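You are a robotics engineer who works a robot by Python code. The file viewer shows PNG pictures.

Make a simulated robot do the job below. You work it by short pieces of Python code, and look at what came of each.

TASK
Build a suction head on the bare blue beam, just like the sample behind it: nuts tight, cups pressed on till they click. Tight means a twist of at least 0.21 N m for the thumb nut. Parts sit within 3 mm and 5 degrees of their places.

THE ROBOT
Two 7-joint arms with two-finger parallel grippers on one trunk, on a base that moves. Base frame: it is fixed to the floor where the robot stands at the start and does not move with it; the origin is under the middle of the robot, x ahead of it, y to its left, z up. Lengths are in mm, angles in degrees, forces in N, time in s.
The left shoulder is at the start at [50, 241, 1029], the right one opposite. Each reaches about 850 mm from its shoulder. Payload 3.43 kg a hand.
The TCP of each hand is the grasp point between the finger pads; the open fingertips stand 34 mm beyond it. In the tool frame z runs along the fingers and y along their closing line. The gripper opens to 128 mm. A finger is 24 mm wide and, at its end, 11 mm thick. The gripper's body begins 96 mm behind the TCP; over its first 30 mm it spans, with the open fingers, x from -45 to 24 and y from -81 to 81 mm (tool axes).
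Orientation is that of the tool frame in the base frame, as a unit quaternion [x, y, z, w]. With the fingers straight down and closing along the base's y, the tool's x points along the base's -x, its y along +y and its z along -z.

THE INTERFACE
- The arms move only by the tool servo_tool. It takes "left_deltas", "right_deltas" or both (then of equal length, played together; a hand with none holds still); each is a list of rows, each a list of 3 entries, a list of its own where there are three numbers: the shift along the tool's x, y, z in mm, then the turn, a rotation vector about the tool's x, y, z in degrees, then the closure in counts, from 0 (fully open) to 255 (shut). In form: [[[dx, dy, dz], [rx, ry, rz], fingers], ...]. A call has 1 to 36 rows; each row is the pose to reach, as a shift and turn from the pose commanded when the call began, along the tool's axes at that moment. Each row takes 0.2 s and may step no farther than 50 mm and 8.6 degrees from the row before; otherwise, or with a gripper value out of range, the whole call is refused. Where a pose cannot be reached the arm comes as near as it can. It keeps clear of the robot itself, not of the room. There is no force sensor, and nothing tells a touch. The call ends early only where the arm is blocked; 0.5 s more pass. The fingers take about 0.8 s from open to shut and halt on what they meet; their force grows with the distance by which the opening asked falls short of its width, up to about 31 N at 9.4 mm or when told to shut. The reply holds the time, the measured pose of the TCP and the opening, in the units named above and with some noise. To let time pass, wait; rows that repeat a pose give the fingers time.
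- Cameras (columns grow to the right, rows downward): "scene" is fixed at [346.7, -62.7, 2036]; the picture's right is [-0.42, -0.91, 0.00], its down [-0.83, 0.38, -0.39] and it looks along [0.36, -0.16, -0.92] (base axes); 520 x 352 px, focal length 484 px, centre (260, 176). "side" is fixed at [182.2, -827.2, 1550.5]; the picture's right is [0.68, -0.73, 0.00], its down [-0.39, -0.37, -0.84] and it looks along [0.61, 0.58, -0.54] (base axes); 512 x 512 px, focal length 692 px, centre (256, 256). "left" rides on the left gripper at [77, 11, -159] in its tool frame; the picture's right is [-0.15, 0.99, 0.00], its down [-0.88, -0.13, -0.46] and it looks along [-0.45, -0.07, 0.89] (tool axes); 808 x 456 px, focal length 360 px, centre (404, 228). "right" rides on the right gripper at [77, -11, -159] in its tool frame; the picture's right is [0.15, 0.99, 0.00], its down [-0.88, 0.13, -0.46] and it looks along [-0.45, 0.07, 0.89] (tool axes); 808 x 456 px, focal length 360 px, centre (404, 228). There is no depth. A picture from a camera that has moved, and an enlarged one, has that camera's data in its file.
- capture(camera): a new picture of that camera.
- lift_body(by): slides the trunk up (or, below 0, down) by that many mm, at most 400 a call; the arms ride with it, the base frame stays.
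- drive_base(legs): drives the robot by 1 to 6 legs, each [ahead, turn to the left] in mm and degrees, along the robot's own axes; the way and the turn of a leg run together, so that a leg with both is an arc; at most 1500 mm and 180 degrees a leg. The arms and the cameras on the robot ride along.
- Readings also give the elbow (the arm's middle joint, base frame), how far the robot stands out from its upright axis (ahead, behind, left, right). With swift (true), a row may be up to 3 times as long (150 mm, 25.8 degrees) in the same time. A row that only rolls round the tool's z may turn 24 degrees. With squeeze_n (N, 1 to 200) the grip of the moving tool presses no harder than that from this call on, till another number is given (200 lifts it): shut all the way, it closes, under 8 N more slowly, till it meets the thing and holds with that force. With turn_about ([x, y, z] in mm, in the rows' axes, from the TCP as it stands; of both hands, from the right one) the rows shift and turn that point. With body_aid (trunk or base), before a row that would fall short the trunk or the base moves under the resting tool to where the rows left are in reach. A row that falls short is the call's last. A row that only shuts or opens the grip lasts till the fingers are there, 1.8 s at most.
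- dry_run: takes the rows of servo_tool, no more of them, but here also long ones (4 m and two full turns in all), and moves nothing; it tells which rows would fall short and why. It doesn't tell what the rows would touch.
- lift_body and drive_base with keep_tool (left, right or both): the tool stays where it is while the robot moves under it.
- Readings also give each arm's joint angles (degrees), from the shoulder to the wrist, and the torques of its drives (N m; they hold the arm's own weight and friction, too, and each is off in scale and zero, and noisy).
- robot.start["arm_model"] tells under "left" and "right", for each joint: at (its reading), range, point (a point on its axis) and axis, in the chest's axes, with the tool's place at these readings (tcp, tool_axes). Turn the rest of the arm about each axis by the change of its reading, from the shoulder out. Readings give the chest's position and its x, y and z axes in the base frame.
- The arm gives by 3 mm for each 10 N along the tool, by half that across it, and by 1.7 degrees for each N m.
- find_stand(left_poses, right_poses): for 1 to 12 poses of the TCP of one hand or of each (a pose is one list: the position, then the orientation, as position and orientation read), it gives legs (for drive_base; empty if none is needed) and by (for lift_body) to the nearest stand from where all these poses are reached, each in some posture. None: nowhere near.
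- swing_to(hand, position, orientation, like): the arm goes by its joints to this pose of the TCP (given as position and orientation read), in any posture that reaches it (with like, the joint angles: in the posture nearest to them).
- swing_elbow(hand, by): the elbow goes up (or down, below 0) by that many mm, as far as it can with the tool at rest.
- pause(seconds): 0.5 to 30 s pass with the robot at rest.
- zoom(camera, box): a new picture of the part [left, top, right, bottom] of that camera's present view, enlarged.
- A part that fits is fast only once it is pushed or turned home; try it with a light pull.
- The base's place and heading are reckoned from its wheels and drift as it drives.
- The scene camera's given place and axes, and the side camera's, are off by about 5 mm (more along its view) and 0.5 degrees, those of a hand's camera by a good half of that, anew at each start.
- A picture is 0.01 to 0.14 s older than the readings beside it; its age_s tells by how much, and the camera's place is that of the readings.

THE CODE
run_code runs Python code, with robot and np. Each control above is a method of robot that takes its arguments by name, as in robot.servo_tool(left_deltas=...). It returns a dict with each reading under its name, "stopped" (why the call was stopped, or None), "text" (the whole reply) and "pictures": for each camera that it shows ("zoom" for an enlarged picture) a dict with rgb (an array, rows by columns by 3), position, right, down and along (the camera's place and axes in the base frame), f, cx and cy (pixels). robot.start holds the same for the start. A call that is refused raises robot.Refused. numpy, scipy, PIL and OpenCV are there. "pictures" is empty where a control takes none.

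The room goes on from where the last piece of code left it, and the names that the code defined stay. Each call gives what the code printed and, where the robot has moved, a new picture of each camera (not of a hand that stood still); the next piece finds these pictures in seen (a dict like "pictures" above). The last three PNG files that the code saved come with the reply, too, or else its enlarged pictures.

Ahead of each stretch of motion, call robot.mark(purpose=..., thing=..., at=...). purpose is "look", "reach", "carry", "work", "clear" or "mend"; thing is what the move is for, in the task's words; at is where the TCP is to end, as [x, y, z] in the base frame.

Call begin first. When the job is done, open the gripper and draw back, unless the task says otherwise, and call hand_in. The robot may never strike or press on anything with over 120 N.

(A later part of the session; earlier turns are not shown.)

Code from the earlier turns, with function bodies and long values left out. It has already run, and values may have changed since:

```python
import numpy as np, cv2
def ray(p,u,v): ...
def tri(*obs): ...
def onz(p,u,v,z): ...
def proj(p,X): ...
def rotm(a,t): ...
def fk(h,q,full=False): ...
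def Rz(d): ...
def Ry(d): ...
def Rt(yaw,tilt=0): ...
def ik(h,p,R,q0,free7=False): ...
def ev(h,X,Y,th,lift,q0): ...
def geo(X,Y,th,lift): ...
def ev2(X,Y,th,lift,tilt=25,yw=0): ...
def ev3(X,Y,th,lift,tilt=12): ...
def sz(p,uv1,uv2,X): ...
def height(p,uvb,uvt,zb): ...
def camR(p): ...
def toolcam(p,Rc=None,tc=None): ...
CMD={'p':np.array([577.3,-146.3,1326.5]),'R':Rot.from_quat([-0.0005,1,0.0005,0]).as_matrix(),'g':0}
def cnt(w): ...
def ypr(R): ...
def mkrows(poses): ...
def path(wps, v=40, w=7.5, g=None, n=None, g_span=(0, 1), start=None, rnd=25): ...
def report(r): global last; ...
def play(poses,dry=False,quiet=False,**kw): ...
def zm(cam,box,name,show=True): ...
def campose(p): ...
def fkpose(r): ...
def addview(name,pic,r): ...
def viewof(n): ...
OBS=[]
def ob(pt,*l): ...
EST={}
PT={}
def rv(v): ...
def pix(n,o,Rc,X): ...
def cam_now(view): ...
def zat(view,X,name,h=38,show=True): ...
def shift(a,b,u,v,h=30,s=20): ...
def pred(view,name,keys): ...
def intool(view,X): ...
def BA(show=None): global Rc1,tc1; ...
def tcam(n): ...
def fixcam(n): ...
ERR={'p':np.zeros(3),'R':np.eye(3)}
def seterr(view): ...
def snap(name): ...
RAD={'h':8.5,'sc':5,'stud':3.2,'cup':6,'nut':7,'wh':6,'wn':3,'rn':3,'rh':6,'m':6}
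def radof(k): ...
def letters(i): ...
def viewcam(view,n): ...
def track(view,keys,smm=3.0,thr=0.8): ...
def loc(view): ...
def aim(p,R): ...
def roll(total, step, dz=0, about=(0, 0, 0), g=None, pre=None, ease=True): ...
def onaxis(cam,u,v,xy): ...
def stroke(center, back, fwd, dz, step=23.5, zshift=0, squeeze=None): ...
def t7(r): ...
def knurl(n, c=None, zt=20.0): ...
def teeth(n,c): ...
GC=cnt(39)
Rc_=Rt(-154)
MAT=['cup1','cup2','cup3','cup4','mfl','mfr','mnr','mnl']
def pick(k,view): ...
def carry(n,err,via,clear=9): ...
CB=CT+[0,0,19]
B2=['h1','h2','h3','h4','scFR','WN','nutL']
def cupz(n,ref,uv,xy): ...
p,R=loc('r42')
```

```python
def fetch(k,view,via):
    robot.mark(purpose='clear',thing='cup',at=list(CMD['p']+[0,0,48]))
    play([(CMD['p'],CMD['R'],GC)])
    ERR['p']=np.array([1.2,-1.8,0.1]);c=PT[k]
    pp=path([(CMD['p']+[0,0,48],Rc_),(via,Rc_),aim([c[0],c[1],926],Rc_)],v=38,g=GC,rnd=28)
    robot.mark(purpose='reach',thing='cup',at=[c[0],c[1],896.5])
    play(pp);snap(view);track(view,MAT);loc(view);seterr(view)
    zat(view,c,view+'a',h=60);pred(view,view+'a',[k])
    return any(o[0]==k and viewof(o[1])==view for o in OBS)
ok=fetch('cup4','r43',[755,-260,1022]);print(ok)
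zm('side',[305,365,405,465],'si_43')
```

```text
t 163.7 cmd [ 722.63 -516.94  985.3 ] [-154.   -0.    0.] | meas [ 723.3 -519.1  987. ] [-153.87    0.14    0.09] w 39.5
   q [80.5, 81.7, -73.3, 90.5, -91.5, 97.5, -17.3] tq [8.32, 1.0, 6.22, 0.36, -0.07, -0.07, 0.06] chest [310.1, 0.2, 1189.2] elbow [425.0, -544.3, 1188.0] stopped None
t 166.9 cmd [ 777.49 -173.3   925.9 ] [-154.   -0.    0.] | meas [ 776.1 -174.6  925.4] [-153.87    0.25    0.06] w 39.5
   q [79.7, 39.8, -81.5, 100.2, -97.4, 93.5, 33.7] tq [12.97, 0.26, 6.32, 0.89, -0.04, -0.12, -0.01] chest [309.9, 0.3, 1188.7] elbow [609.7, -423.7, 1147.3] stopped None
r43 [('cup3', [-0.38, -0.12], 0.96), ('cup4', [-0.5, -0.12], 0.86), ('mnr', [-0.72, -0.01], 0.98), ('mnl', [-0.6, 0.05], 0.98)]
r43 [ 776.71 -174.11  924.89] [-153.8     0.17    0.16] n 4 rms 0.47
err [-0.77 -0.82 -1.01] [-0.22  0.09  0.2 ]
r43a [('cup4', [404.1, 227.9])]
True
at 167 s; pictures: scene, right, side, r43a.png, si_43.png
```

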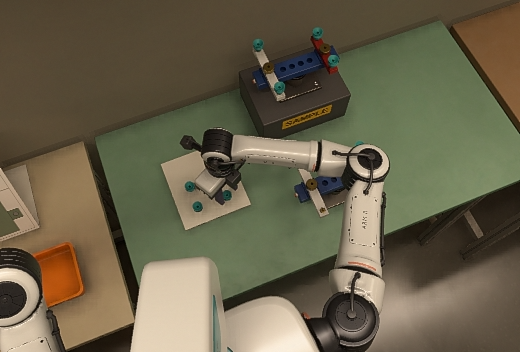

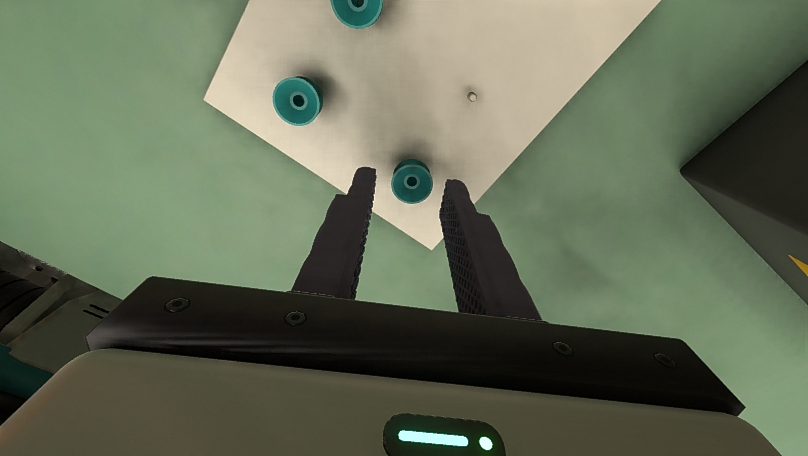

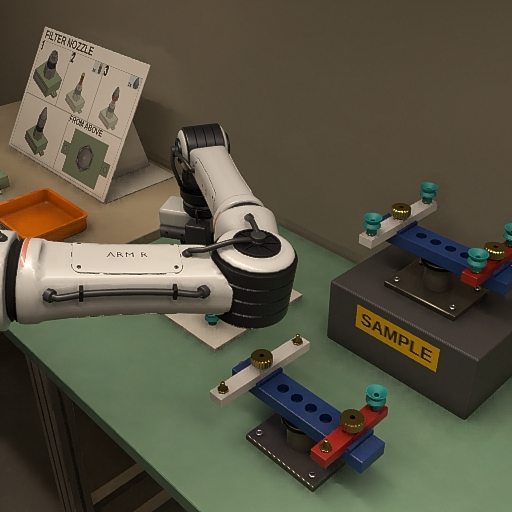

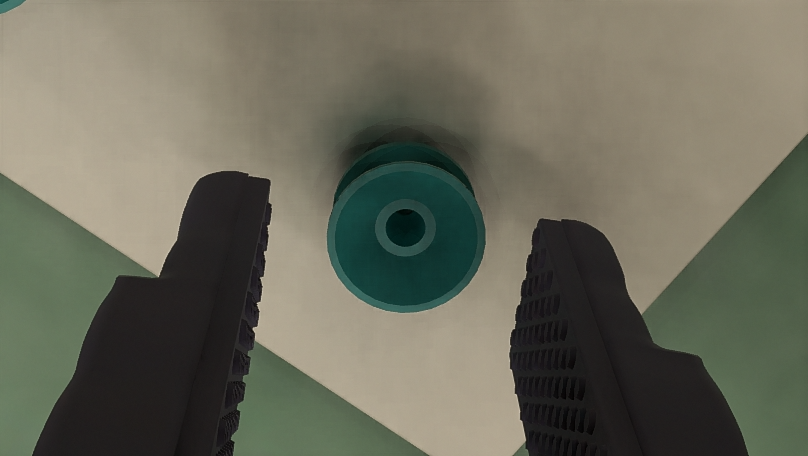

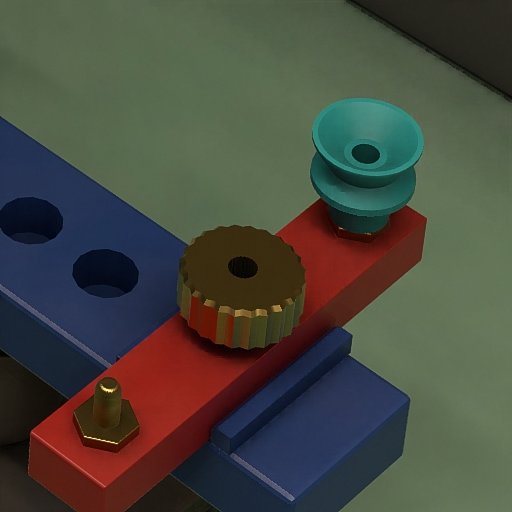

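```python
r,it=pick('cup4','r44');CZ=it[2]
pp,tp=carry('RN',[0.0,-0.5,1.0],[700,-300,1035])
play(pp,dry=True)
def cupT(n,z):
    d=shift('r38a',n,401,227,h=45,s=30);return onz(tcam(n),401+d[0],227+d[1],z)+[0.15,0.03,0]
if 21<r['right_grip_width']<28:
    robot.mark(purpose='carry',thing='cup',at=list(tp-[0,0,20]))
    r=play(pp);snap('r45');track('r45',B2,thr=.75);p,R=loc('r45');seterr('r45')
    zm('right',[340,150,480,250],'r45a',False);CT=cupT('r45a',CZ);CB=CT+[0,0,19];print('CT',CT,'nipple - cup bottom',PT['RN']-(p+R@CB))
    zm('right',[130,0,520,290],'r45b');pred('r45','r45b',B2);zm('side',[285,395,365,475],'si_45')
    print(proj(fixcam('si_45'),p+R@CT),proj(fixcam('si_45'),PT['RN']))
```

```text
t 168.4 cmd [ 779.46 -174.28  897.49] [-154.   -0.    0.] | meas [ 779.3 -174.5  898.1] [-153.87    0.14    0.09] w 39.5
   q [77.1, 39.6, -82.8, 98.9, -99.9, 90.7, 32.8] tq [13.0, 0.57, 6.23, 1.07, -0.11, -0.07, 0.05] chest [310.0, 0.3, 1188.7] elbow [606.6, -420.8, 1135.5] stopped None
t 169.1 cmd [ 779.46 -174.28  897.49] [-154.   -0.    0.] | meas [ 779.2 -174.6  898. ] [-153.87    0.14    0.09] w 23.5
   q [77.1, 39.6, -82.8, 98.9, -99.9, 90.7, 32.8] tq [13.57, -0.32, 6.32, 0.71, -0.02, -0.01, 0.01] chest [310.0, 0.3, 1188.7] elbow [606.6, -421.2, 1135.6] stopped None
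r44 [('cup3', [-0.43, -0.47], 0.95), ('cup4', 'no', 0.74), ('mnr', 'no', 0.63), ('mnl', [-0.62, -0.34], 0.97)]
r44 [ 779.04 -174.97  897.38] [-153.91    0.14    0.12] n 2 rms 0.21
cup in tool [-0.31 -0.09 22.4 ]
15 every row is in reach
t 172.5 cmd [ 634.29 -511.66 1003.61] [-154.   -0.    0.] | meas [ 635.8 -514.2 1003.4] [-153.87    0.25    0.06] w 23.4
   q [80.1, 97.8, -71.6, 108.2, -86.2, 98.0, -15.0] tq [4.32, 1.46, 6.15, -0.16, -0.07, -0.05, 0.06] chest [309.9, 0.5, 1188.6] elbow [341.1, -548.1, 1198.1] stopped None
r45 [('h2', [0.33, -0.75], 0.84), ('h3', [0.31, -0.54], 0.77), ('h4', [0.39, -0.55], 0.78), ('scFR', 'no', 0.55), ('WN', 'no', 0.71)]
r45 [ 635.16 -512.8  1004.23] [-153.84    0.24    0.05] n 3 rms 0.40
err [ 0.87 -1.14  0.62] [-0.16  0.19  0.16]
CT [-0.24  0.02 22.4 ] nipple - cup bottom [-0.52  0.88 -8.42]
r45b [('h1', [365.6, -15.2]), ('h2', [422.5, 32.8]), ('h3', [475.8, 77.6]), ('h4', [525.6, 119.5]), ('scFR', [586.1, 65.9]), ('WN', [139.7, 75.8]), ('nutL', [220.4, -128.0])]
[277.19 178.86] [262.95 289.19]
at 172 s; pictures: scene, right, side, r44a.png, r45b.png, si_45.png
```

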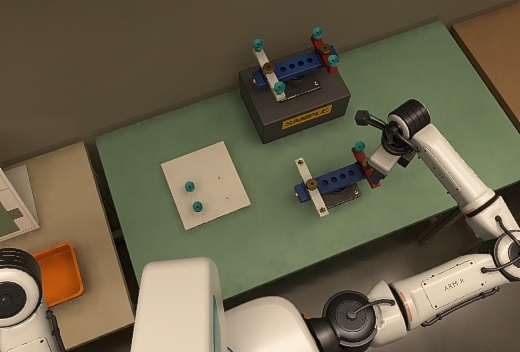

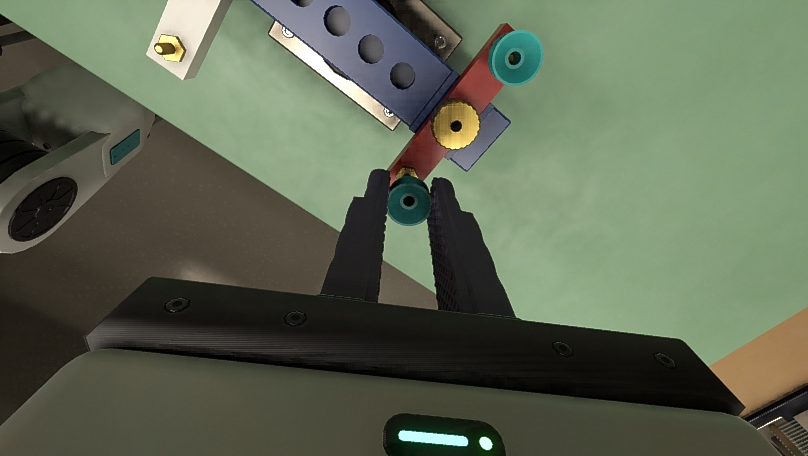

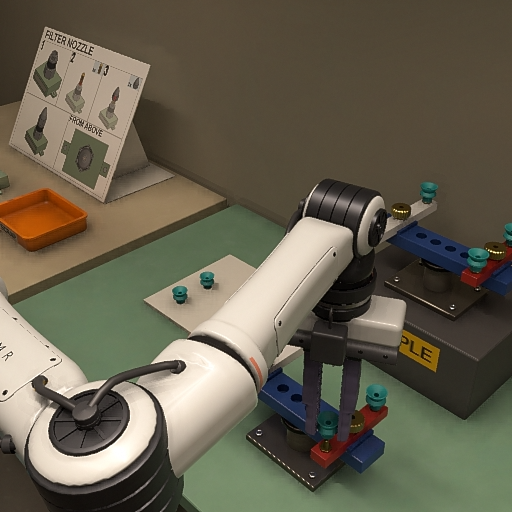

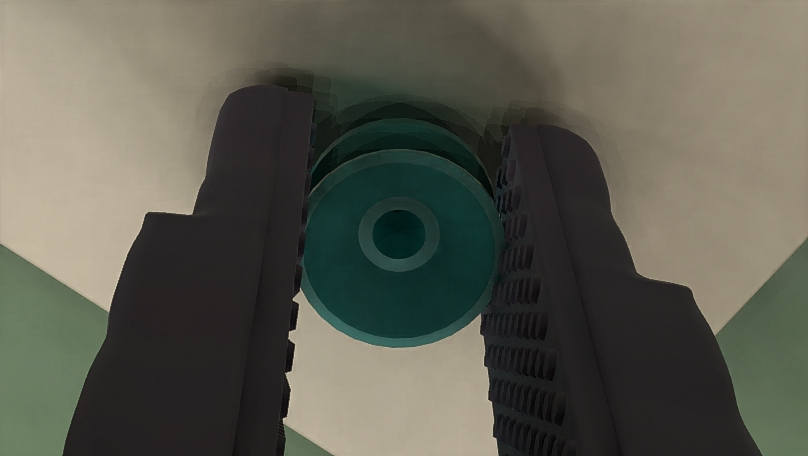

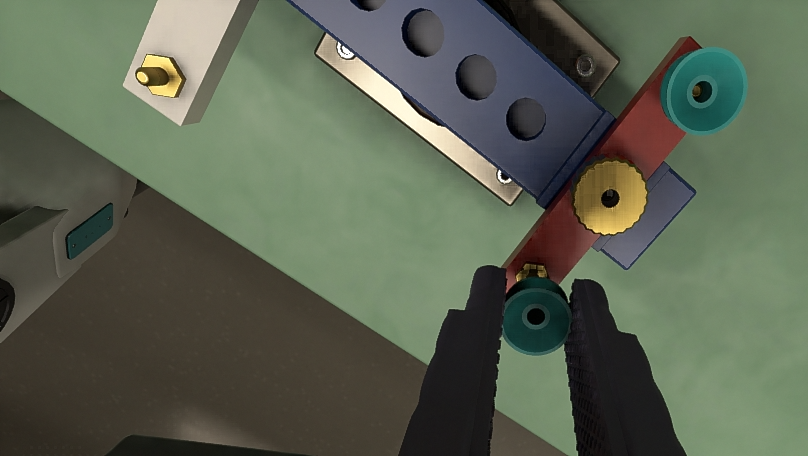

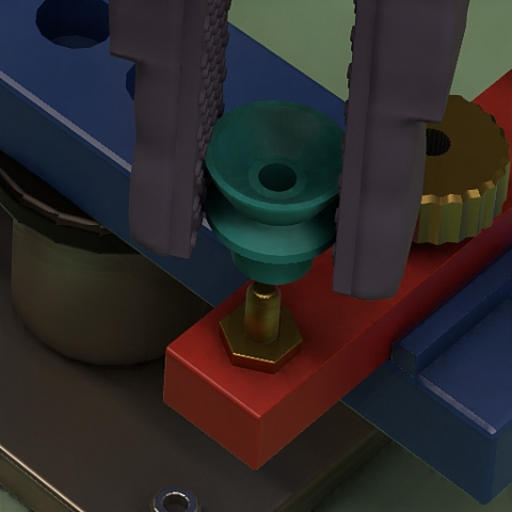

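```python
ob('h2',('r45b',423,32.5));ob('h3',('r45b',476,77));ob('h4',('r45b',526,119));ob('WN',('r45b',141,76.5));ob('nutR',('r45b',610,198.5),('si_39',111.5,398),('si_43',242.5,266.5))
ob('cupRF',('r45b',702,91),('si_43',365.5,153));ob('c45',('r45b',536,316.5),('si_45',278,177));ob('RN',('si_45',263,289),('si_43',109,385))
BA(show=['r45','RN','c45','cupRF','nutR']);seterr('r45')
CT=intool('r45',PT['c45']);CB=CT+[0,0,19];print('CT',CT,'nipple - cup bottom',PT['RN']-(EST['r45'][2]+EST['r45'][3]@CB))
B2=['h1','h2','h3','h4','nutL','nutR','cupRF']
def seat(n,v0,base,feats,side=None):
    tp=PT[n]-EST[v0][3]@CB;a,b,c=['r%d'%(base+i) for i in range(3)]
    play(path([aim(tp+[0,0,3],Rc_),aim(tp-[0,0,4],Rc_)],v=5,rnd=1));snap(a);track(a,feats,thr=.75);p,R=loc(a)
    off=PT[n]-(p+R@CB);print('ON: nipple - cup bottom',off,'err',p-CMD['p'])
    if off[2]<2.3 or np.hypot(*off[:2])>1.2: print('not on');return False
    zs=tp[2]-11.0-ERR['p'][2]
    robot.mark(purpose='work',thing='cup',at=list(tp-[0,0,11]))
    play(path([([CMD['p'][0],CMD['p'][1],zs-3.5],Rc_)],n=5));snap(b);track(b,feats,thr=.75);p,R=loc(b)
    zm('right',[340,150,480,250],b+'a',False)
    off=PT[n]-(p+R@CB);print('PRESSED: nipple - cup bottom',off,'err',p-CMD['p'],'in hand',shift('r38a',b+'a',401,227,h=45,s=30))
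    if off[2]<10.2: print('not home');return False
    play(path([([CMD['p'][0],CMD['p'][1],p[2]-ERR['p'][2]+2.6],Rc_)],n=3));snap(c);track(c,feats,thr=.75);p2,R=loc(c)
    zm('right',[340,150,480,250],c+'a')
    print('PULLED: nipple - cup bottom',PT[n]-(p2+R@CB),'err',p2-CMD['p'],'in hand',shift('r38a',c+'a',401,227,h=45,s=30))
    if side is not None: zm('side',side,'si_'+c)
    return p2[2]-p[2]<0.6
print(seat('RN','r45',46,B2,[285,395,365,475]))
```

```text
rms 0.41 ext [ 0.39 -3.1  -3.97  0.05 -0.23 -0.2 ] fing [0.06 0.64 0.02] side [ 4.05  3.71 -1.15  0.03  0.2  -0.24]
r45 [ 635.27 -513.09 1004.43] [-153.84    0.24    0.03] [-0.19  0.26  0.72  0.05  0.01 -0.  ]
RN [ 634.33 -512.34  954.41] [0.23 0.22 0.4 ]
c45 [ 634.94 -513.23  982.29] [0.33 0.29 0.5 ]
cupRF [ 724.56 -516.98  962.52] [0.36 0.3  0.58]
nutR [ 679.92 -514.93  957.84] [0.34 0.28 0.51]
err [ 0.99 -1.43  0.82] [-0.14  0.2   0.16]
CT [-0.26 -0.03 22.14] nipple - cup bottom [-0.54  0.93 -8.89]
t 173.7 cmd [ 633.74 -510.73  990.73] [-154.   -0.    0.] | meas [ 635.8 -512.4  991.2] [-153.87    0.16    0.2 ] w 23.4
   q [78.8, 98.5, -72.9, 109.2, -86.8, 95.2, -14.8] tq [3.42, 1.72, 5.28, -0.18, 0.62, 0.32, -0.03] chest [310.0, 0.4, 1188.5] elbow [336.5, -549.0, 1200.3] stopped None
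r46 [('h2', [0.04, -0.19], 0.97), ('h3', [0.1, -0.06], 0.97), ('h4', [0.14, -0.15], 0.96), ('nutR', [-0.13, -0.08], 0.95), ('cupRF', [-0.15, 0.01], 0.98)]
r46 [ 634.57 -511.88  991.51] [-153.82    0.18    0.22] n 5 rms 0.57
ON: nipple - cup bottom [ 0.05 -0.18  4.04] err [ 0.83 -1.15  0.78]
t 174.9 cmd [ 633.74 -510.73  980.23] [-154.   -0.    0.] | meas [ 634.3 -511.9  985.3] [-153.87    0.03    0.11] w 23.4
   q [78.0, 98.6, -73.6, 109.1, -87.0, 93.7, -15.0] tq [0.92, 0.83, 2.79, 0.29, 0.59, 0.32, 0.0] chest [309.7, 0.9, 1188.7] elbow [336.0, -549.4, 1199.8] stopped None
r47 [('h2', [-0.51, 0.05], 0.97), ('h3', [-0.46, 0.19], 0.97), ('h4', [-0.4, 0.08], 0.96), ('nutR', [-0.63, 0.08], 0.93), ('cupRF', [-0.64, 0.22], 0.97)]
r47 [ 634.81 -512.26  984.99] [-153.84    0.04    0.14] n 5 rms 0.61
PRESSED: nipple - cup bottom [-0.24  0.11 10.56] err [ 1.07 -1.53  4.76] in hand [-1.75  8.14]
t 175.6 cmd [ 633.74 -510.73  986.77] [-154.   -0.    0.] | meas [ 634.5 -512.   985.3] [-153.87    0.14    0.09] w 23.4
   q [78.1, 98.5, -73.3, 109.2, -86.9, 94.2, -14.8] tq [4.91, 2.27, 6.85, 0.86, 0.89, 0.47, 0.02] chest [310.3, 0.9, 1187.6] elbow [336.9, -547.4, 1200.1] stopped None
r48 [('h2', [-0.51, 0.63], 0.97), ('h3', [-0.44, 0.78], 0.97), ('h4', [-0.41, 0.67], 0.96), ('nutR', [-0.67, 0.72], 0.93), ('cupRF', [-0.67, 0.85], 0.97)]
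r48 [ 634.94 -512.29  985.1 ] [-153.85    0.18    0.06] n 5 rms 0.64
PULLED: nipple - cup bottom [-0.26  0.13 10.45] err [ 1.2  -1.56 -1.67] in hand [-1.75  8.3 ]
True
at 176 s; pictures: scene, right, side, r48a.png, si_r48.png
```

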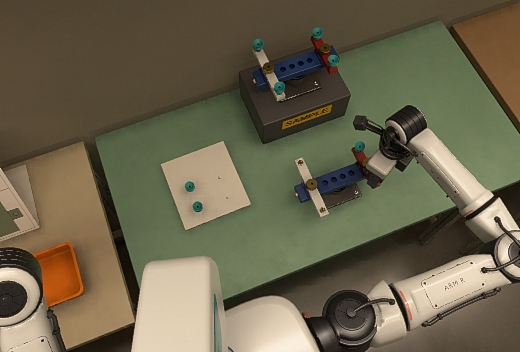

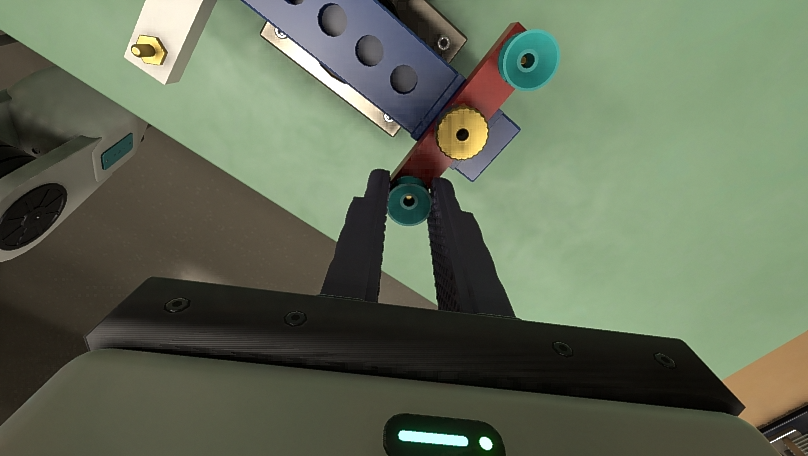

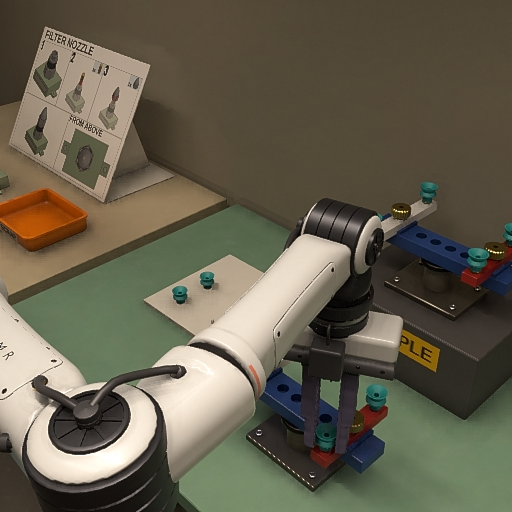

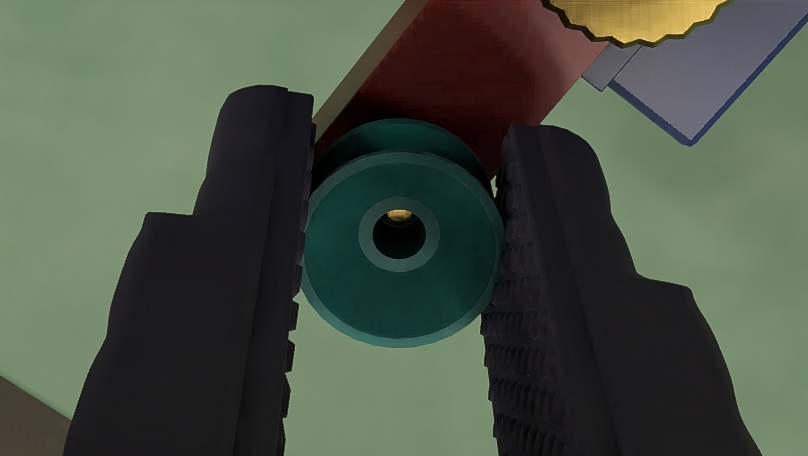

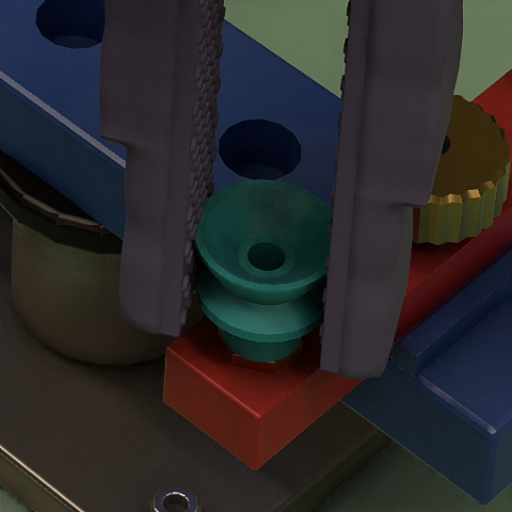

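```python
print(onaxis(fixcam('si_r48'),266,256,PT['RN']))
ok=fetch('cup1','r49',[760,-230,1025]);print(ok)
zm('side',[290,370,400,480],'si_49')
```

```text
(np.float64(962.7231764865996), -0.060343106682552855)
t 176.6 cmd [ 633.74 -510.73  986.77] [-154.   -0.    0.] | meas [ 633.6 -513.2  987.5] [-153.87    0.14    0.09] w 39.4
   q [78.2, 98.6, -73.1, 109.2, -86.7, 94.5, -14.9] tq [4.66, 1.49, 6.41, -0.6, 0.01, 0.06, 0.0] chest [311.1, 1.0, 1187.8] elbow [337.7, -550.4, 1199.5] stopped None
t 180.4 cmd [840.46 -95.87 925.9 ] [-154.   -0.    0.] | meas [841.9 -97.3 925.5] [-153.87    0.14    0.09] w 39.4
   q [81.7, 20.9, -82.0, 76.8, -98.7, 93.3, 29.2] tq [15.41, -0.41, 6.17, 1.06, -0.07, -0.11, 0.05] chest [311.0, 1.0, 1188.2] elbow [653.1, -331.5, 1149.6] stopped None
r49 [('cup1', [-0.15, -0.22], 0.96), ('cup3', 'no', 0.27), ('mfr', [0.17, -0.56], 0.99), ('mnr', 'no', 0.56), ('mnl', [-0.21, -0.45], 0.98)]
r49 [841.89 -96.63 925.3 ] [-153.92    0.16    0.04] n 3 rms 0.33
err [ 1.43 -0.76 -0.6 ] [-0.1   0.13  0.08]
r49a [('cup1', [404.0, 228.0])]
True
at 180 s; pictures: scene, right, side, r49a.png, si_49.png
```

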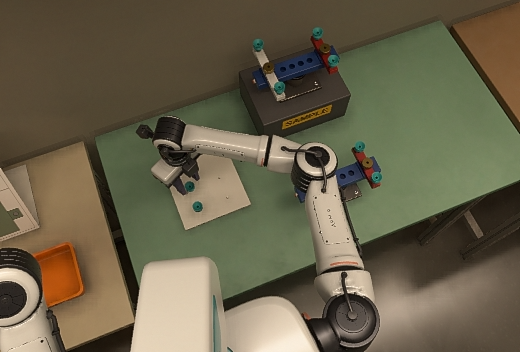

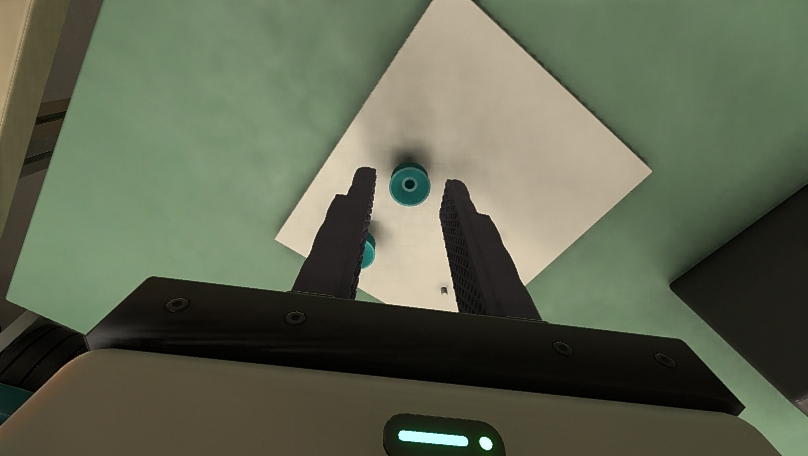

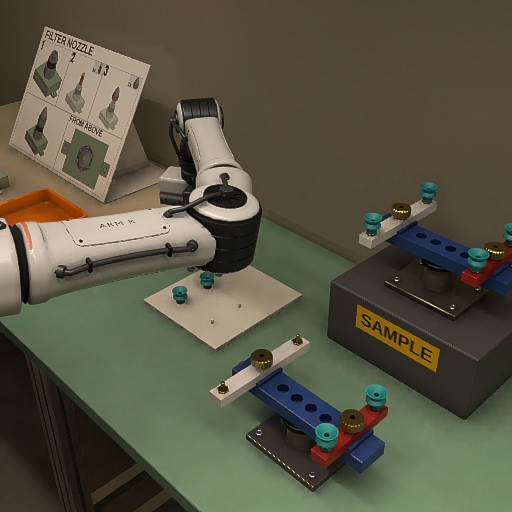

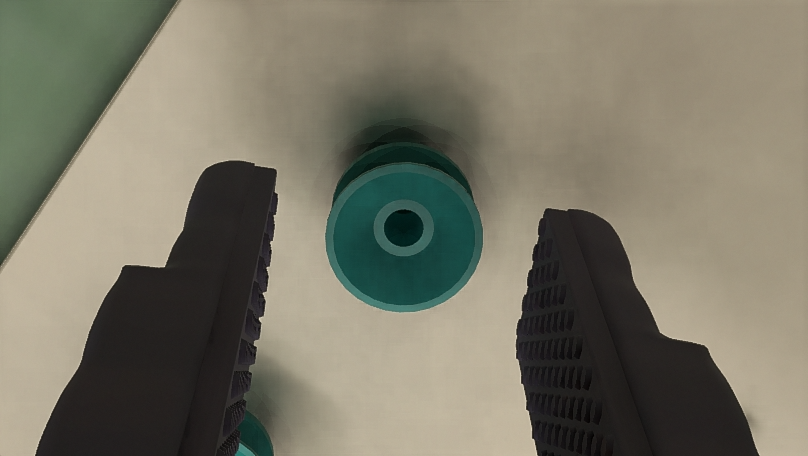

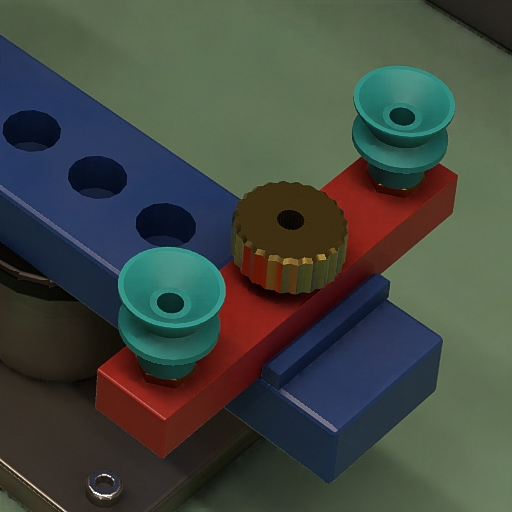

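```python
r,it=pick('cup1','r50');CZ=it[2]
pp,tp=carry('WF',[0.5,-0.8,0.7],[778,-260,1025])
play(pp,dry=True)
if 21<r['right_grip_width']<28:
    robot.mark(purpose='carry',thing='cup',at=list(tp-[0,0,20]))
    r=play(pp);snap('r51');track('r51',B2+['scFR'],thr=.75);p,R=loc('r51');seterr('r51')
    zm('right',[340,150,480,250],'r51a',False);CT=cupT('r51a',CZ);CB=CT+[0,0,19];print('CT',CT,'nipple - cup bottom',PT['WF']-(p+R@CB))
    zm('right',[300,130,660,340],'r51b');pred('r51','r51b',B2+['scFR','WN']);zm('side',[258,290,338,370],'si_51')
    print(proj(fixcam('si_51'),p+R@CT),proj(fixcam('si_51'),PT['WF']))
```

```text
t 181.7 cmd [840.23 -96.91 897.38] [-154.   -0.    0.] | meas [ 841.3 -100.   897.3] [-153.87    0.14    0.09] w 39.4
   q [79.1, 21.3, -83.3, 76.5, -100.5, 90.5, 28.8] tq [15.47, -0.32, 6.09, 0.78, -0.01, -0.1, -0.02] chest [311.0, 1.1, 1188.2] elbow [654.4, -332.6, 1136.4] stopped None
t 182.5 cmd [840.23 -96.91 897.38] [-154.   -0.    0.] | meas [841.7 -98.7 897.8] [-153.87    0.14    0.09] w 23.7
   q [79.1, 21.1, -83.3, 76.3, -100.5, 90.5, 28.7] tq [15.76, -0.7, 6.1, 0.99, 0.0, -0.02, 0.0] chest [311.0, 1.1, 1188.2] elbow [654.0, -328.4, 1135.4] stopped None
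r50 [('cup1', [0.03, -0.74], 0.87), ('cup3', 'no', 0.19), ('mfr', [0.21, -0.35], 0.99), ('mnr', 'no', 0.42), ('mnl', [-0.45, -0.06], 0.98)]
r50 [841.5  -98.01 896.56] [-153.82    0.21    0.27] n 3 rms 0.86
cup in tool [ 0.37 -0.34 21.27]
12 every row is in reach
t 185.3 cmd [ 754.72 -369.01 1003.12] [-154.   -0.    0.] | meas [ 756.1 -368.3 1002.4] [-153.87    0.14    0.09] w 23.6
   q [84.5, 67.2, -74.4, 101.3, -90.1, 101.0, 8.0] tq [11.18, 0.09, 6.31, -0.44, -0.04, 0.1, -0.05] chest [311.3, 1.0, 1190.6] elbow [501.4, -518.6, 1181.1] stopped None
r51 [('h1', [0.99, 0.9], 0.79), ('h2', [1.07, 1.09], 0.83), ('h3', 'no', 0.36), ('h4', 'no', 0.19), ('nutL', 'no', 0.13), ('nutR', 'no', -0.14), ('cupRF', 'no', 0.39), ('scFR', 'no', 0.13)]
r51 [ 755.14 -369.84 1002.82] [-153.88    0.2     0.11] n 2 rms 0.24
err [ 0.42 -0.83 -0.3 ] [-0.19  0.13  0.12]
CT [ 0.36 -0.05 21.27] nipple - cup bottom [-0.13 -0.04 -7.8 ]
r51b [('h1', [216.1, 287.9]), ('h2', [267.7, 321.4]), ('h3', [316.8, 353.1]), ('h4', [363.6, 383.5]), ('nutL', [115.1, 278.6]), ('nutR', [454.7, 489.7]), ('cupRF', [550.5, 425.4]), ('scFR', [409.4, 256.4]), ('WN', [7.7, 401.3])]
[260.   183.77] [255.94 285.01]
at 185 s; pictures: scene, right, side, r50a.png, r51b.png, si_51.png
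```

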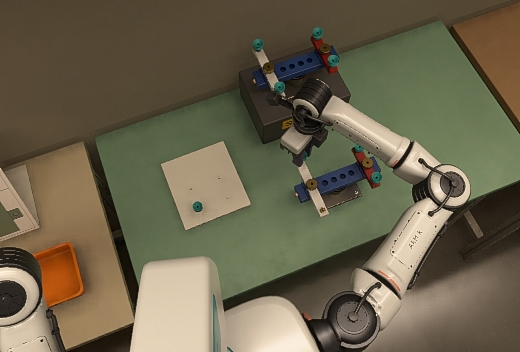

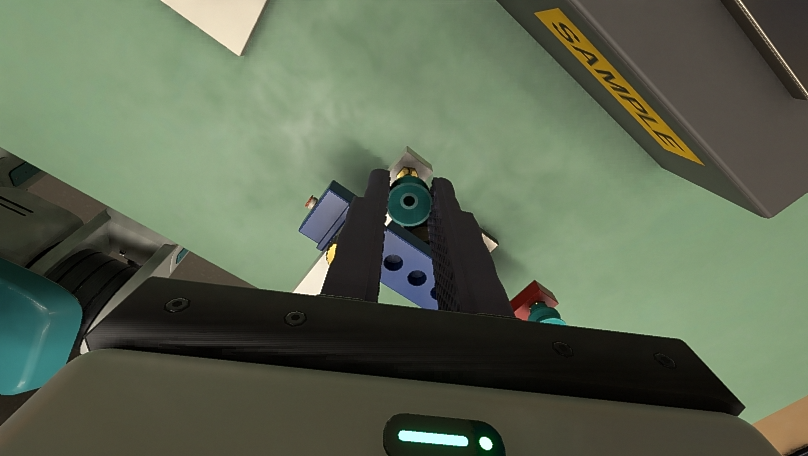

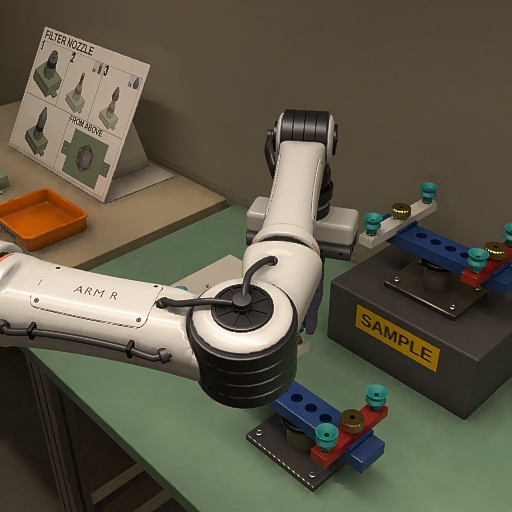

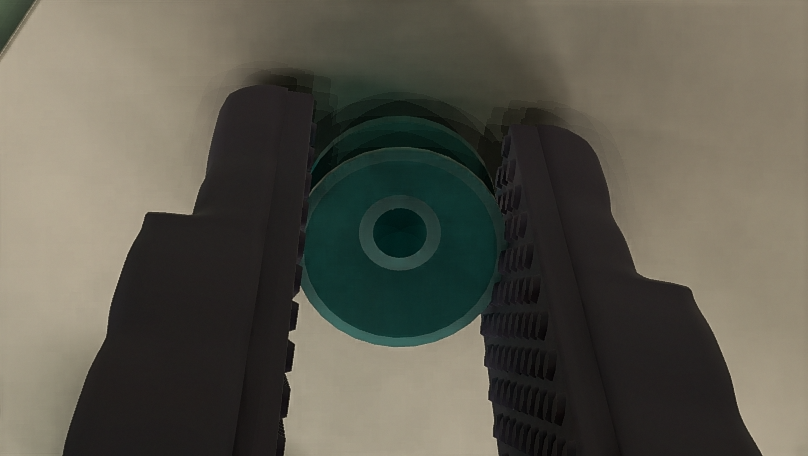

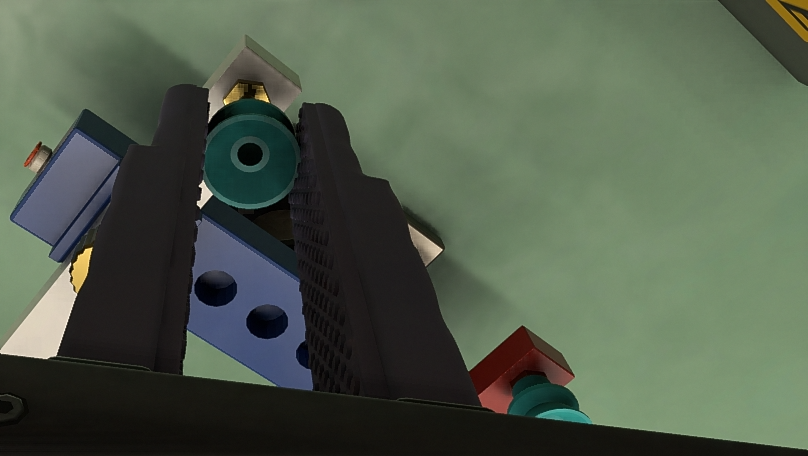

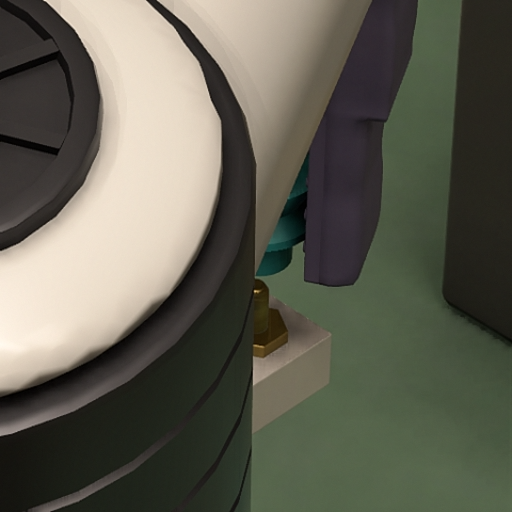

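```python
ob('h1',('r51b',215.7,288));ob('h2',('r51b',267,321.3))
zm('right',[190,10,290,100],'r51c');pred('r51','r51c',['mnr'])
print([ (uv,onz(fixcam('r51b'),*uv,940.7)) for uv in [(246,49),(301,90),(526,339),(574,375)]])
print('from side',[onz(fixcam('si_37'),*uv,940.7) for uv in [(401,154),(372,134)]],[onz(fixcam('si_28'),*uv,940.7) for uv in [(474,186),(393,135)]])
```

```text
r51c [('mnr', [400.7, 230.3])]
[((246, 49), array([ 767.85, -360.11,  940.7 ])), ((301, 90), array([ 766.96, -380.84,  940.7 ])), ((526, 339), array([ 738.43, -501.71,  940.7 ])), ((574, 375), array([ 736.62, -527.58,  940.7 ]))]
from side [array([ 767.03, -381.13,  940.7 ]), array([ 768.66, -365.77,  940.7 ])] [array([ 736.3 , -528.71,  940.7 ]), array([ 737.19, -507.34,  940.7 ])]
at 185 s; pictures: r51c.png
```

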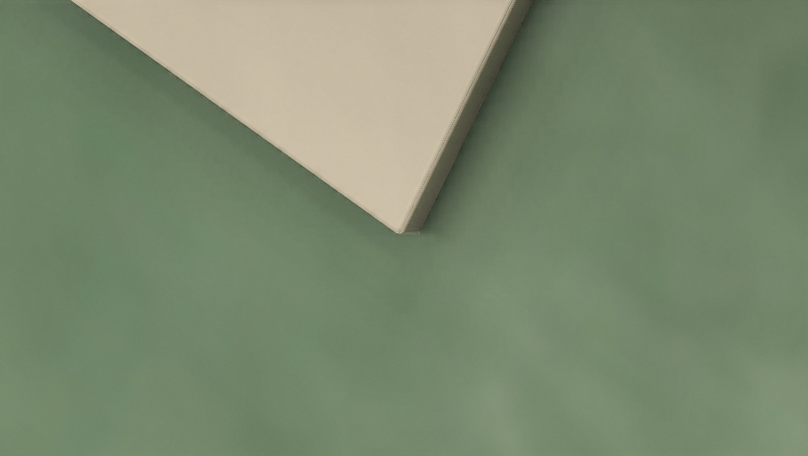

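```python
ob('mnr',('r51c',401,233));p,R=loc('r51');seterr('r51');print('nipple - cup bottom',PT['WF']-(p+R@CB))
PT['mbeam']=onz(fixcam('r51b'),12,218,926.5);PT['mred']=onz(fixcam('r51b'),574,375,940.7);RAD.update({'mbeam':4,'mred':4})
ob('mbeam',('r51b',12,218));ob('mred',('r51b',574,375))
print(seat('WF','r51',52,['h1','h2','mnr','mbeam','mred'],[258,290,338,370]))
```

```text
r51 [ 755.38 -369.78 1003.18] [-153.93    0.19    0.13] n 5 rms 0.27
err [ 0.66 -0.76  0.06] [-0.2   0.12  0.07]
nipple - cup bottom [-0.38 -0.1  -8.16]
t 186.7 cmd [ 754.34 -369.12  990.96] [-154.   -0.    0.] | meas [ 755.9 -370.5  993. ] [-153.87    0.14    0.09] w 23.6
   q [83.3, 67.4, -74.8, 101.6, -90.8, 99.5, 7.9] tq [10.19, 0.89, 6.22, 0.21, -0.08, -0.08, 0.02] chest [311.3, 1.0, 1190.6] elbow [497.1, -518.9, 1178.9] stopped None
r52 [('h1', [0.58, 0.31], 0.97), ('h2', [0.64, 0.53], 0.99), ('mnr', [0.02, -0.09], 1.0), ('mbeam', [0.53, -0.09], 0.98), ('mred', [0.75, 0.9], 0.99)]
r52 [ 755.19 -369.96  992.67] [-153.94    0.16    0.07] n 5 rms 0.36
ON: nipple - cup bottom [-0.19  0.04  2.35] err [ 0.85 -0.84  1.71]
t 187.9 cmd [ 754.34 -369.12  980.46] [-154.   -0.    0.] | meas [ 755.7 -370.7  984.2] [-153.87    0.03    0.11] w 23.6
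   q [82.2, 67.6, -75.1, 101.7, -91.4, 98.3, 7.8] tq [7.48, 0.71, 4.57, 0.06, -0.18, -0.02, 0.07] chest [310.8, 1.4, 1190.7] elbow [499.3, -519.1, 1176.6] stopped None
r53 [('h1', [0.29, -0.04], 0.97), ('h2', [0.31, 0.12], 0.98), ('mnr', [0.01, -0.6], 1.0), ('mbeam', [0.39, -0.42], 0.98), ('mred', [0.29, 0.21], 0.98)]
r53 [ 755.12 -369.74  984.25] [-153.94    0.08    0.03] n 5 rms 0.41
PRESSED: nipple - cup bottom [-0.17 -0.24 10.77] err [ 0.79 -0.63  3.79] in hand [-1.08  6.14]
t 188.7 cmd [ 754.34 -369.12  986.79] [-154.   -0.    0.] | meas [ 755.8 -370.8  984.2] [-153.87    0.11   -0.03] w 23.6
   q [82.3, 67.7, -75.0, 101.9, -91.2, 98.4, 7.9] tq [12.16, 2.41, 7.79, -0.23, -0.58, 0.65, 0.03] chest [311.0, 0.5, 1189.7] elbow [499.3, -519.1, 1176.6] stopped None
r54 [('h1', [0.04, 0.04], 0.97), ('h2', [0.1, 0.26], 0.98), ('mnr', [-0.4, -0.42], 1.0), ('mbeam', [0.06, -0.37], 0.98), ('mred', [0.14, 0.62], 0.98)]
r54 [ 755.23 -369.83  984.23] [-153.93    0.12   -0.04] n 5 rms 0.38
PULLED: nipple - cup bottom [-0.22 -0.17 10.79] err [ 0.89 -0.72 -2.57] in hand [-1.09  6.17]
True
at 189 s; pictures: scene, right, side, r54a.png, si_r54.png
```

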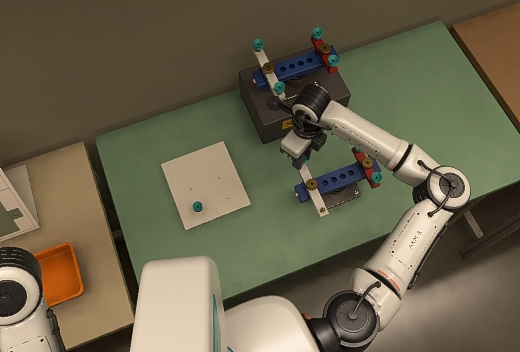

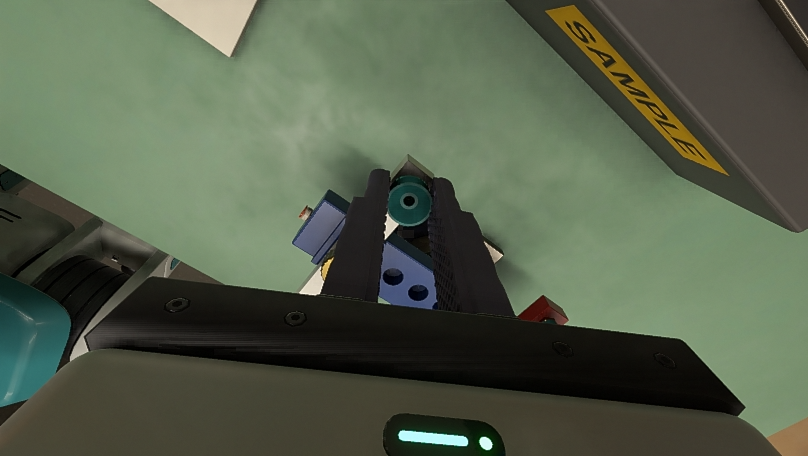

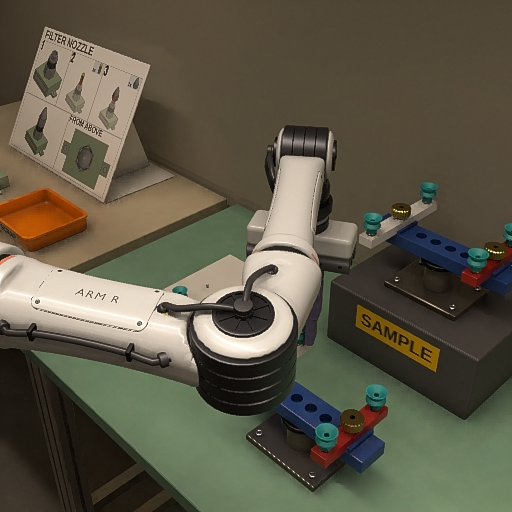

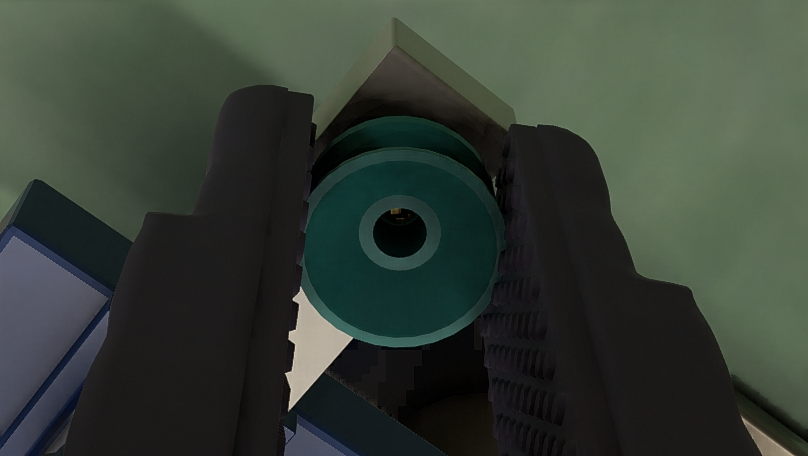

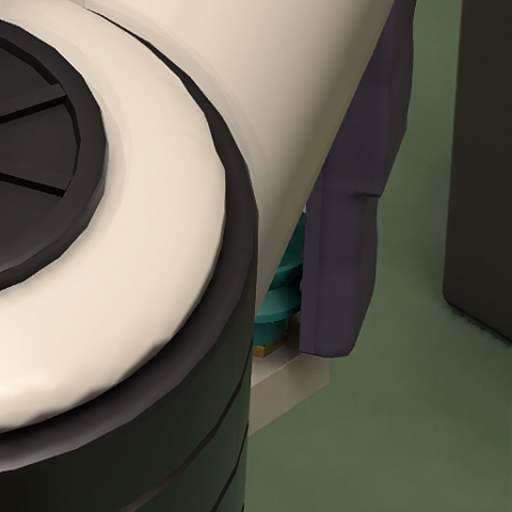

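```python
ok=fetch('cup3','r55',[772,-220,1015]);print(ok)
zm('side',[200,300,340,440],'si_55')
if ok:
    r,it=pick('cup3','r56');CZ=it[2]
    pp,tp=carry('WN',[0.6,-1.3,0.3],[680,-240,1030])
    play(pp,dry=True)
    if 21<r['right_grip_width']<28:
        robot.mark(purpose='carry',thing='cup',at=list(tp-[0,0,20]))
        r=play(pp);snap('r57');track('r57',B2+['scL','scR'],thr=.75);p,R=loc('r57');seterr('r57')
        zm('right',[340,150,480,250],'r57a',False);CT=cupT('r57a',CZ);CB=CT+[0,0,19];print('CT',CT,'nipple - cup bottom',PT['WN']-(p+R@CB))
        zm('right',[360,20,808,300],'r57b');pred('r57','r57b',B2+['scL','scR']);zm('side',[185,335,265,415],'si_57')
        print(proj(fixcam('si_57'),p+R@CT),proj(fixcam('si_57'),PT['WN']))
```

```text
t 189.4 cmd [ 754.34 -369.12  986.79] [-154.   -0.    0.] | meas [ 754.9 -371.6  986.6] [-153.87    0.11   -0.03] w 39.6
   q [82.6, 67.7, -74.8, 101.7, -91.1, 98.8, 7.7] tq [11.03, -0.06, 6.4, -0.26, 0.07, 0.08, -0.02] chest [311.8, 0.1, 1189.7] elbow [497.0, -518.1, 1177.7] stopped None
t 192.2 cmd [780.61 -93.5  925.9 ] [-154.   -0.    0.] | meas [780.9 -96.4 925.2] [-153.99    0.14    0.09] w 39.6
   q [79.9, 26.8, -81.8, 93.9, -98.7, 94.4, 40.2] tq [13.75, -0.13, 6.38, 0.99, -0.05, -0.1, -0.03] chest [311.7, 0.2, 1189.4] elbow [642.4, -361.2, 1141.9] stopped None
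r55 [('cup3', [0.25, -0.12], 0.91), ('mfr', [-0.01, 0.27], 0.99), ('mnr', 'no', 0.21), ('mnl', [0.3, -0.42], 0.98)]
r55 [781.18 -95.77 925.45] [-153.94    0.16    0.05] n 3 rms 0.26
err [ 0.57 -2.27 -0.45] [-0.11  0.12  0.06]
r55a [('cup3', [403.9, 228.0])]
True
t 193.7 cmd [781.23 -93.03 897.11] [-154.   -0.    0.] | meas [781.9 -94.4 897.4] [-153.87    0.22   -0.05] w 39.6
   q [77.2, 26.6, -83.4, 93.1, -101.2, 91.5, 39.8] tq [13.96, -1.13, 6.25, 0.64, -0.07, -0.1, 0.02] chest [311.7, 0.2, 1189.4] elbow [642.2, -359.9, 1131.7] stopped None
t 194.4 cmd [781.23 -93.03 897.11] [-154.   -0.    0.] | meas [781.9 -94.4 897.3] [-153.87    0.14    0.09] w 23.5
   q [77.2, 26.6, -83.4, 93.1, -101.3, 91.6, 39.8] tq [14.06, -0.71, 6.45, 0.95, 0.11, -0.14, -0.03] chest [311.7, 0.2, 1189.4] elbow [640.3, -360.8, 1130.7] stopped None
r56 [('cup3', [-0.61, 1.25], 0.82), ('mfr', [-0.24, 0.51], 0.99), ('mnr', 'no', 0.53), ('mnl', [-0.02, 0.21], 0.97)]
r56 [781.66 -94.75 896.73] [-153.9     0.18   -0.16] n 3 rms 2.29
cup in tool [-0.04  0.61 21.57]
13 every row is in reach
t 197.4 cmd [ 620.82 -359.51 1003.77] [-154.   -0.    0.] | meas [ 619.3 -362.8 1002.8] [-153.87    0.22   -0.05] w 23.5
   q [80.4, 88.5, -69.7, 130.8, -83.0, 98.4, 16.8] tq [5.78, 0.24, 5.4, -0.75, -0.07, 0.05, 0.05] chest [311.6, 0.1, 1190.0] elbow [387.7, -547.6, 1190.4] stopped None
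r57 [('h1', [-0.37, 0.19], 0.89), ('h2', [-0.32, 0.11], 0.92), ('h3', [-0.21, 0.1], 0.95), ('h4', [0.27, 0.6], 0.96), ('nutL', [-0.02, 0.4], 0.9), ('nutR', [-0.01, 0.65], 0.8), ('cupRF', [-0.16, 0.76], 0.89), ('scL', 'no', 0.27), ('scR', 'no', 0.72)]
r57 [ 620.11 -362.45 1002.58] [-153.88    0.08   -0.07] n 7 rms 1.20
err [-0.71 -2.94 -1.19] [0.03 0.11 0.12]
CT [-0.1   0.   21.57] nipple - cup bottom [ 1.47  1.67 -7.31]
r57b [('h1', [337.3, 170.6]), ('h2', [378.4, 207.3]), ('h3', [416.9, 241.9]), ('h4', [453.4, 274.6]), ('nutL', [282.2, 117.3]), ('nutR', [550.6, 357.9]), ('cupRF', [661.7, 280.5]), ('scL', [241.0, 181.2]), ('scR', [366.5, 285.9])]
[238.54 206.79] [241.7  301.64]
at 197 s; pictures: scene, right, side, r56a.png, r57b.png, si_57.png
```

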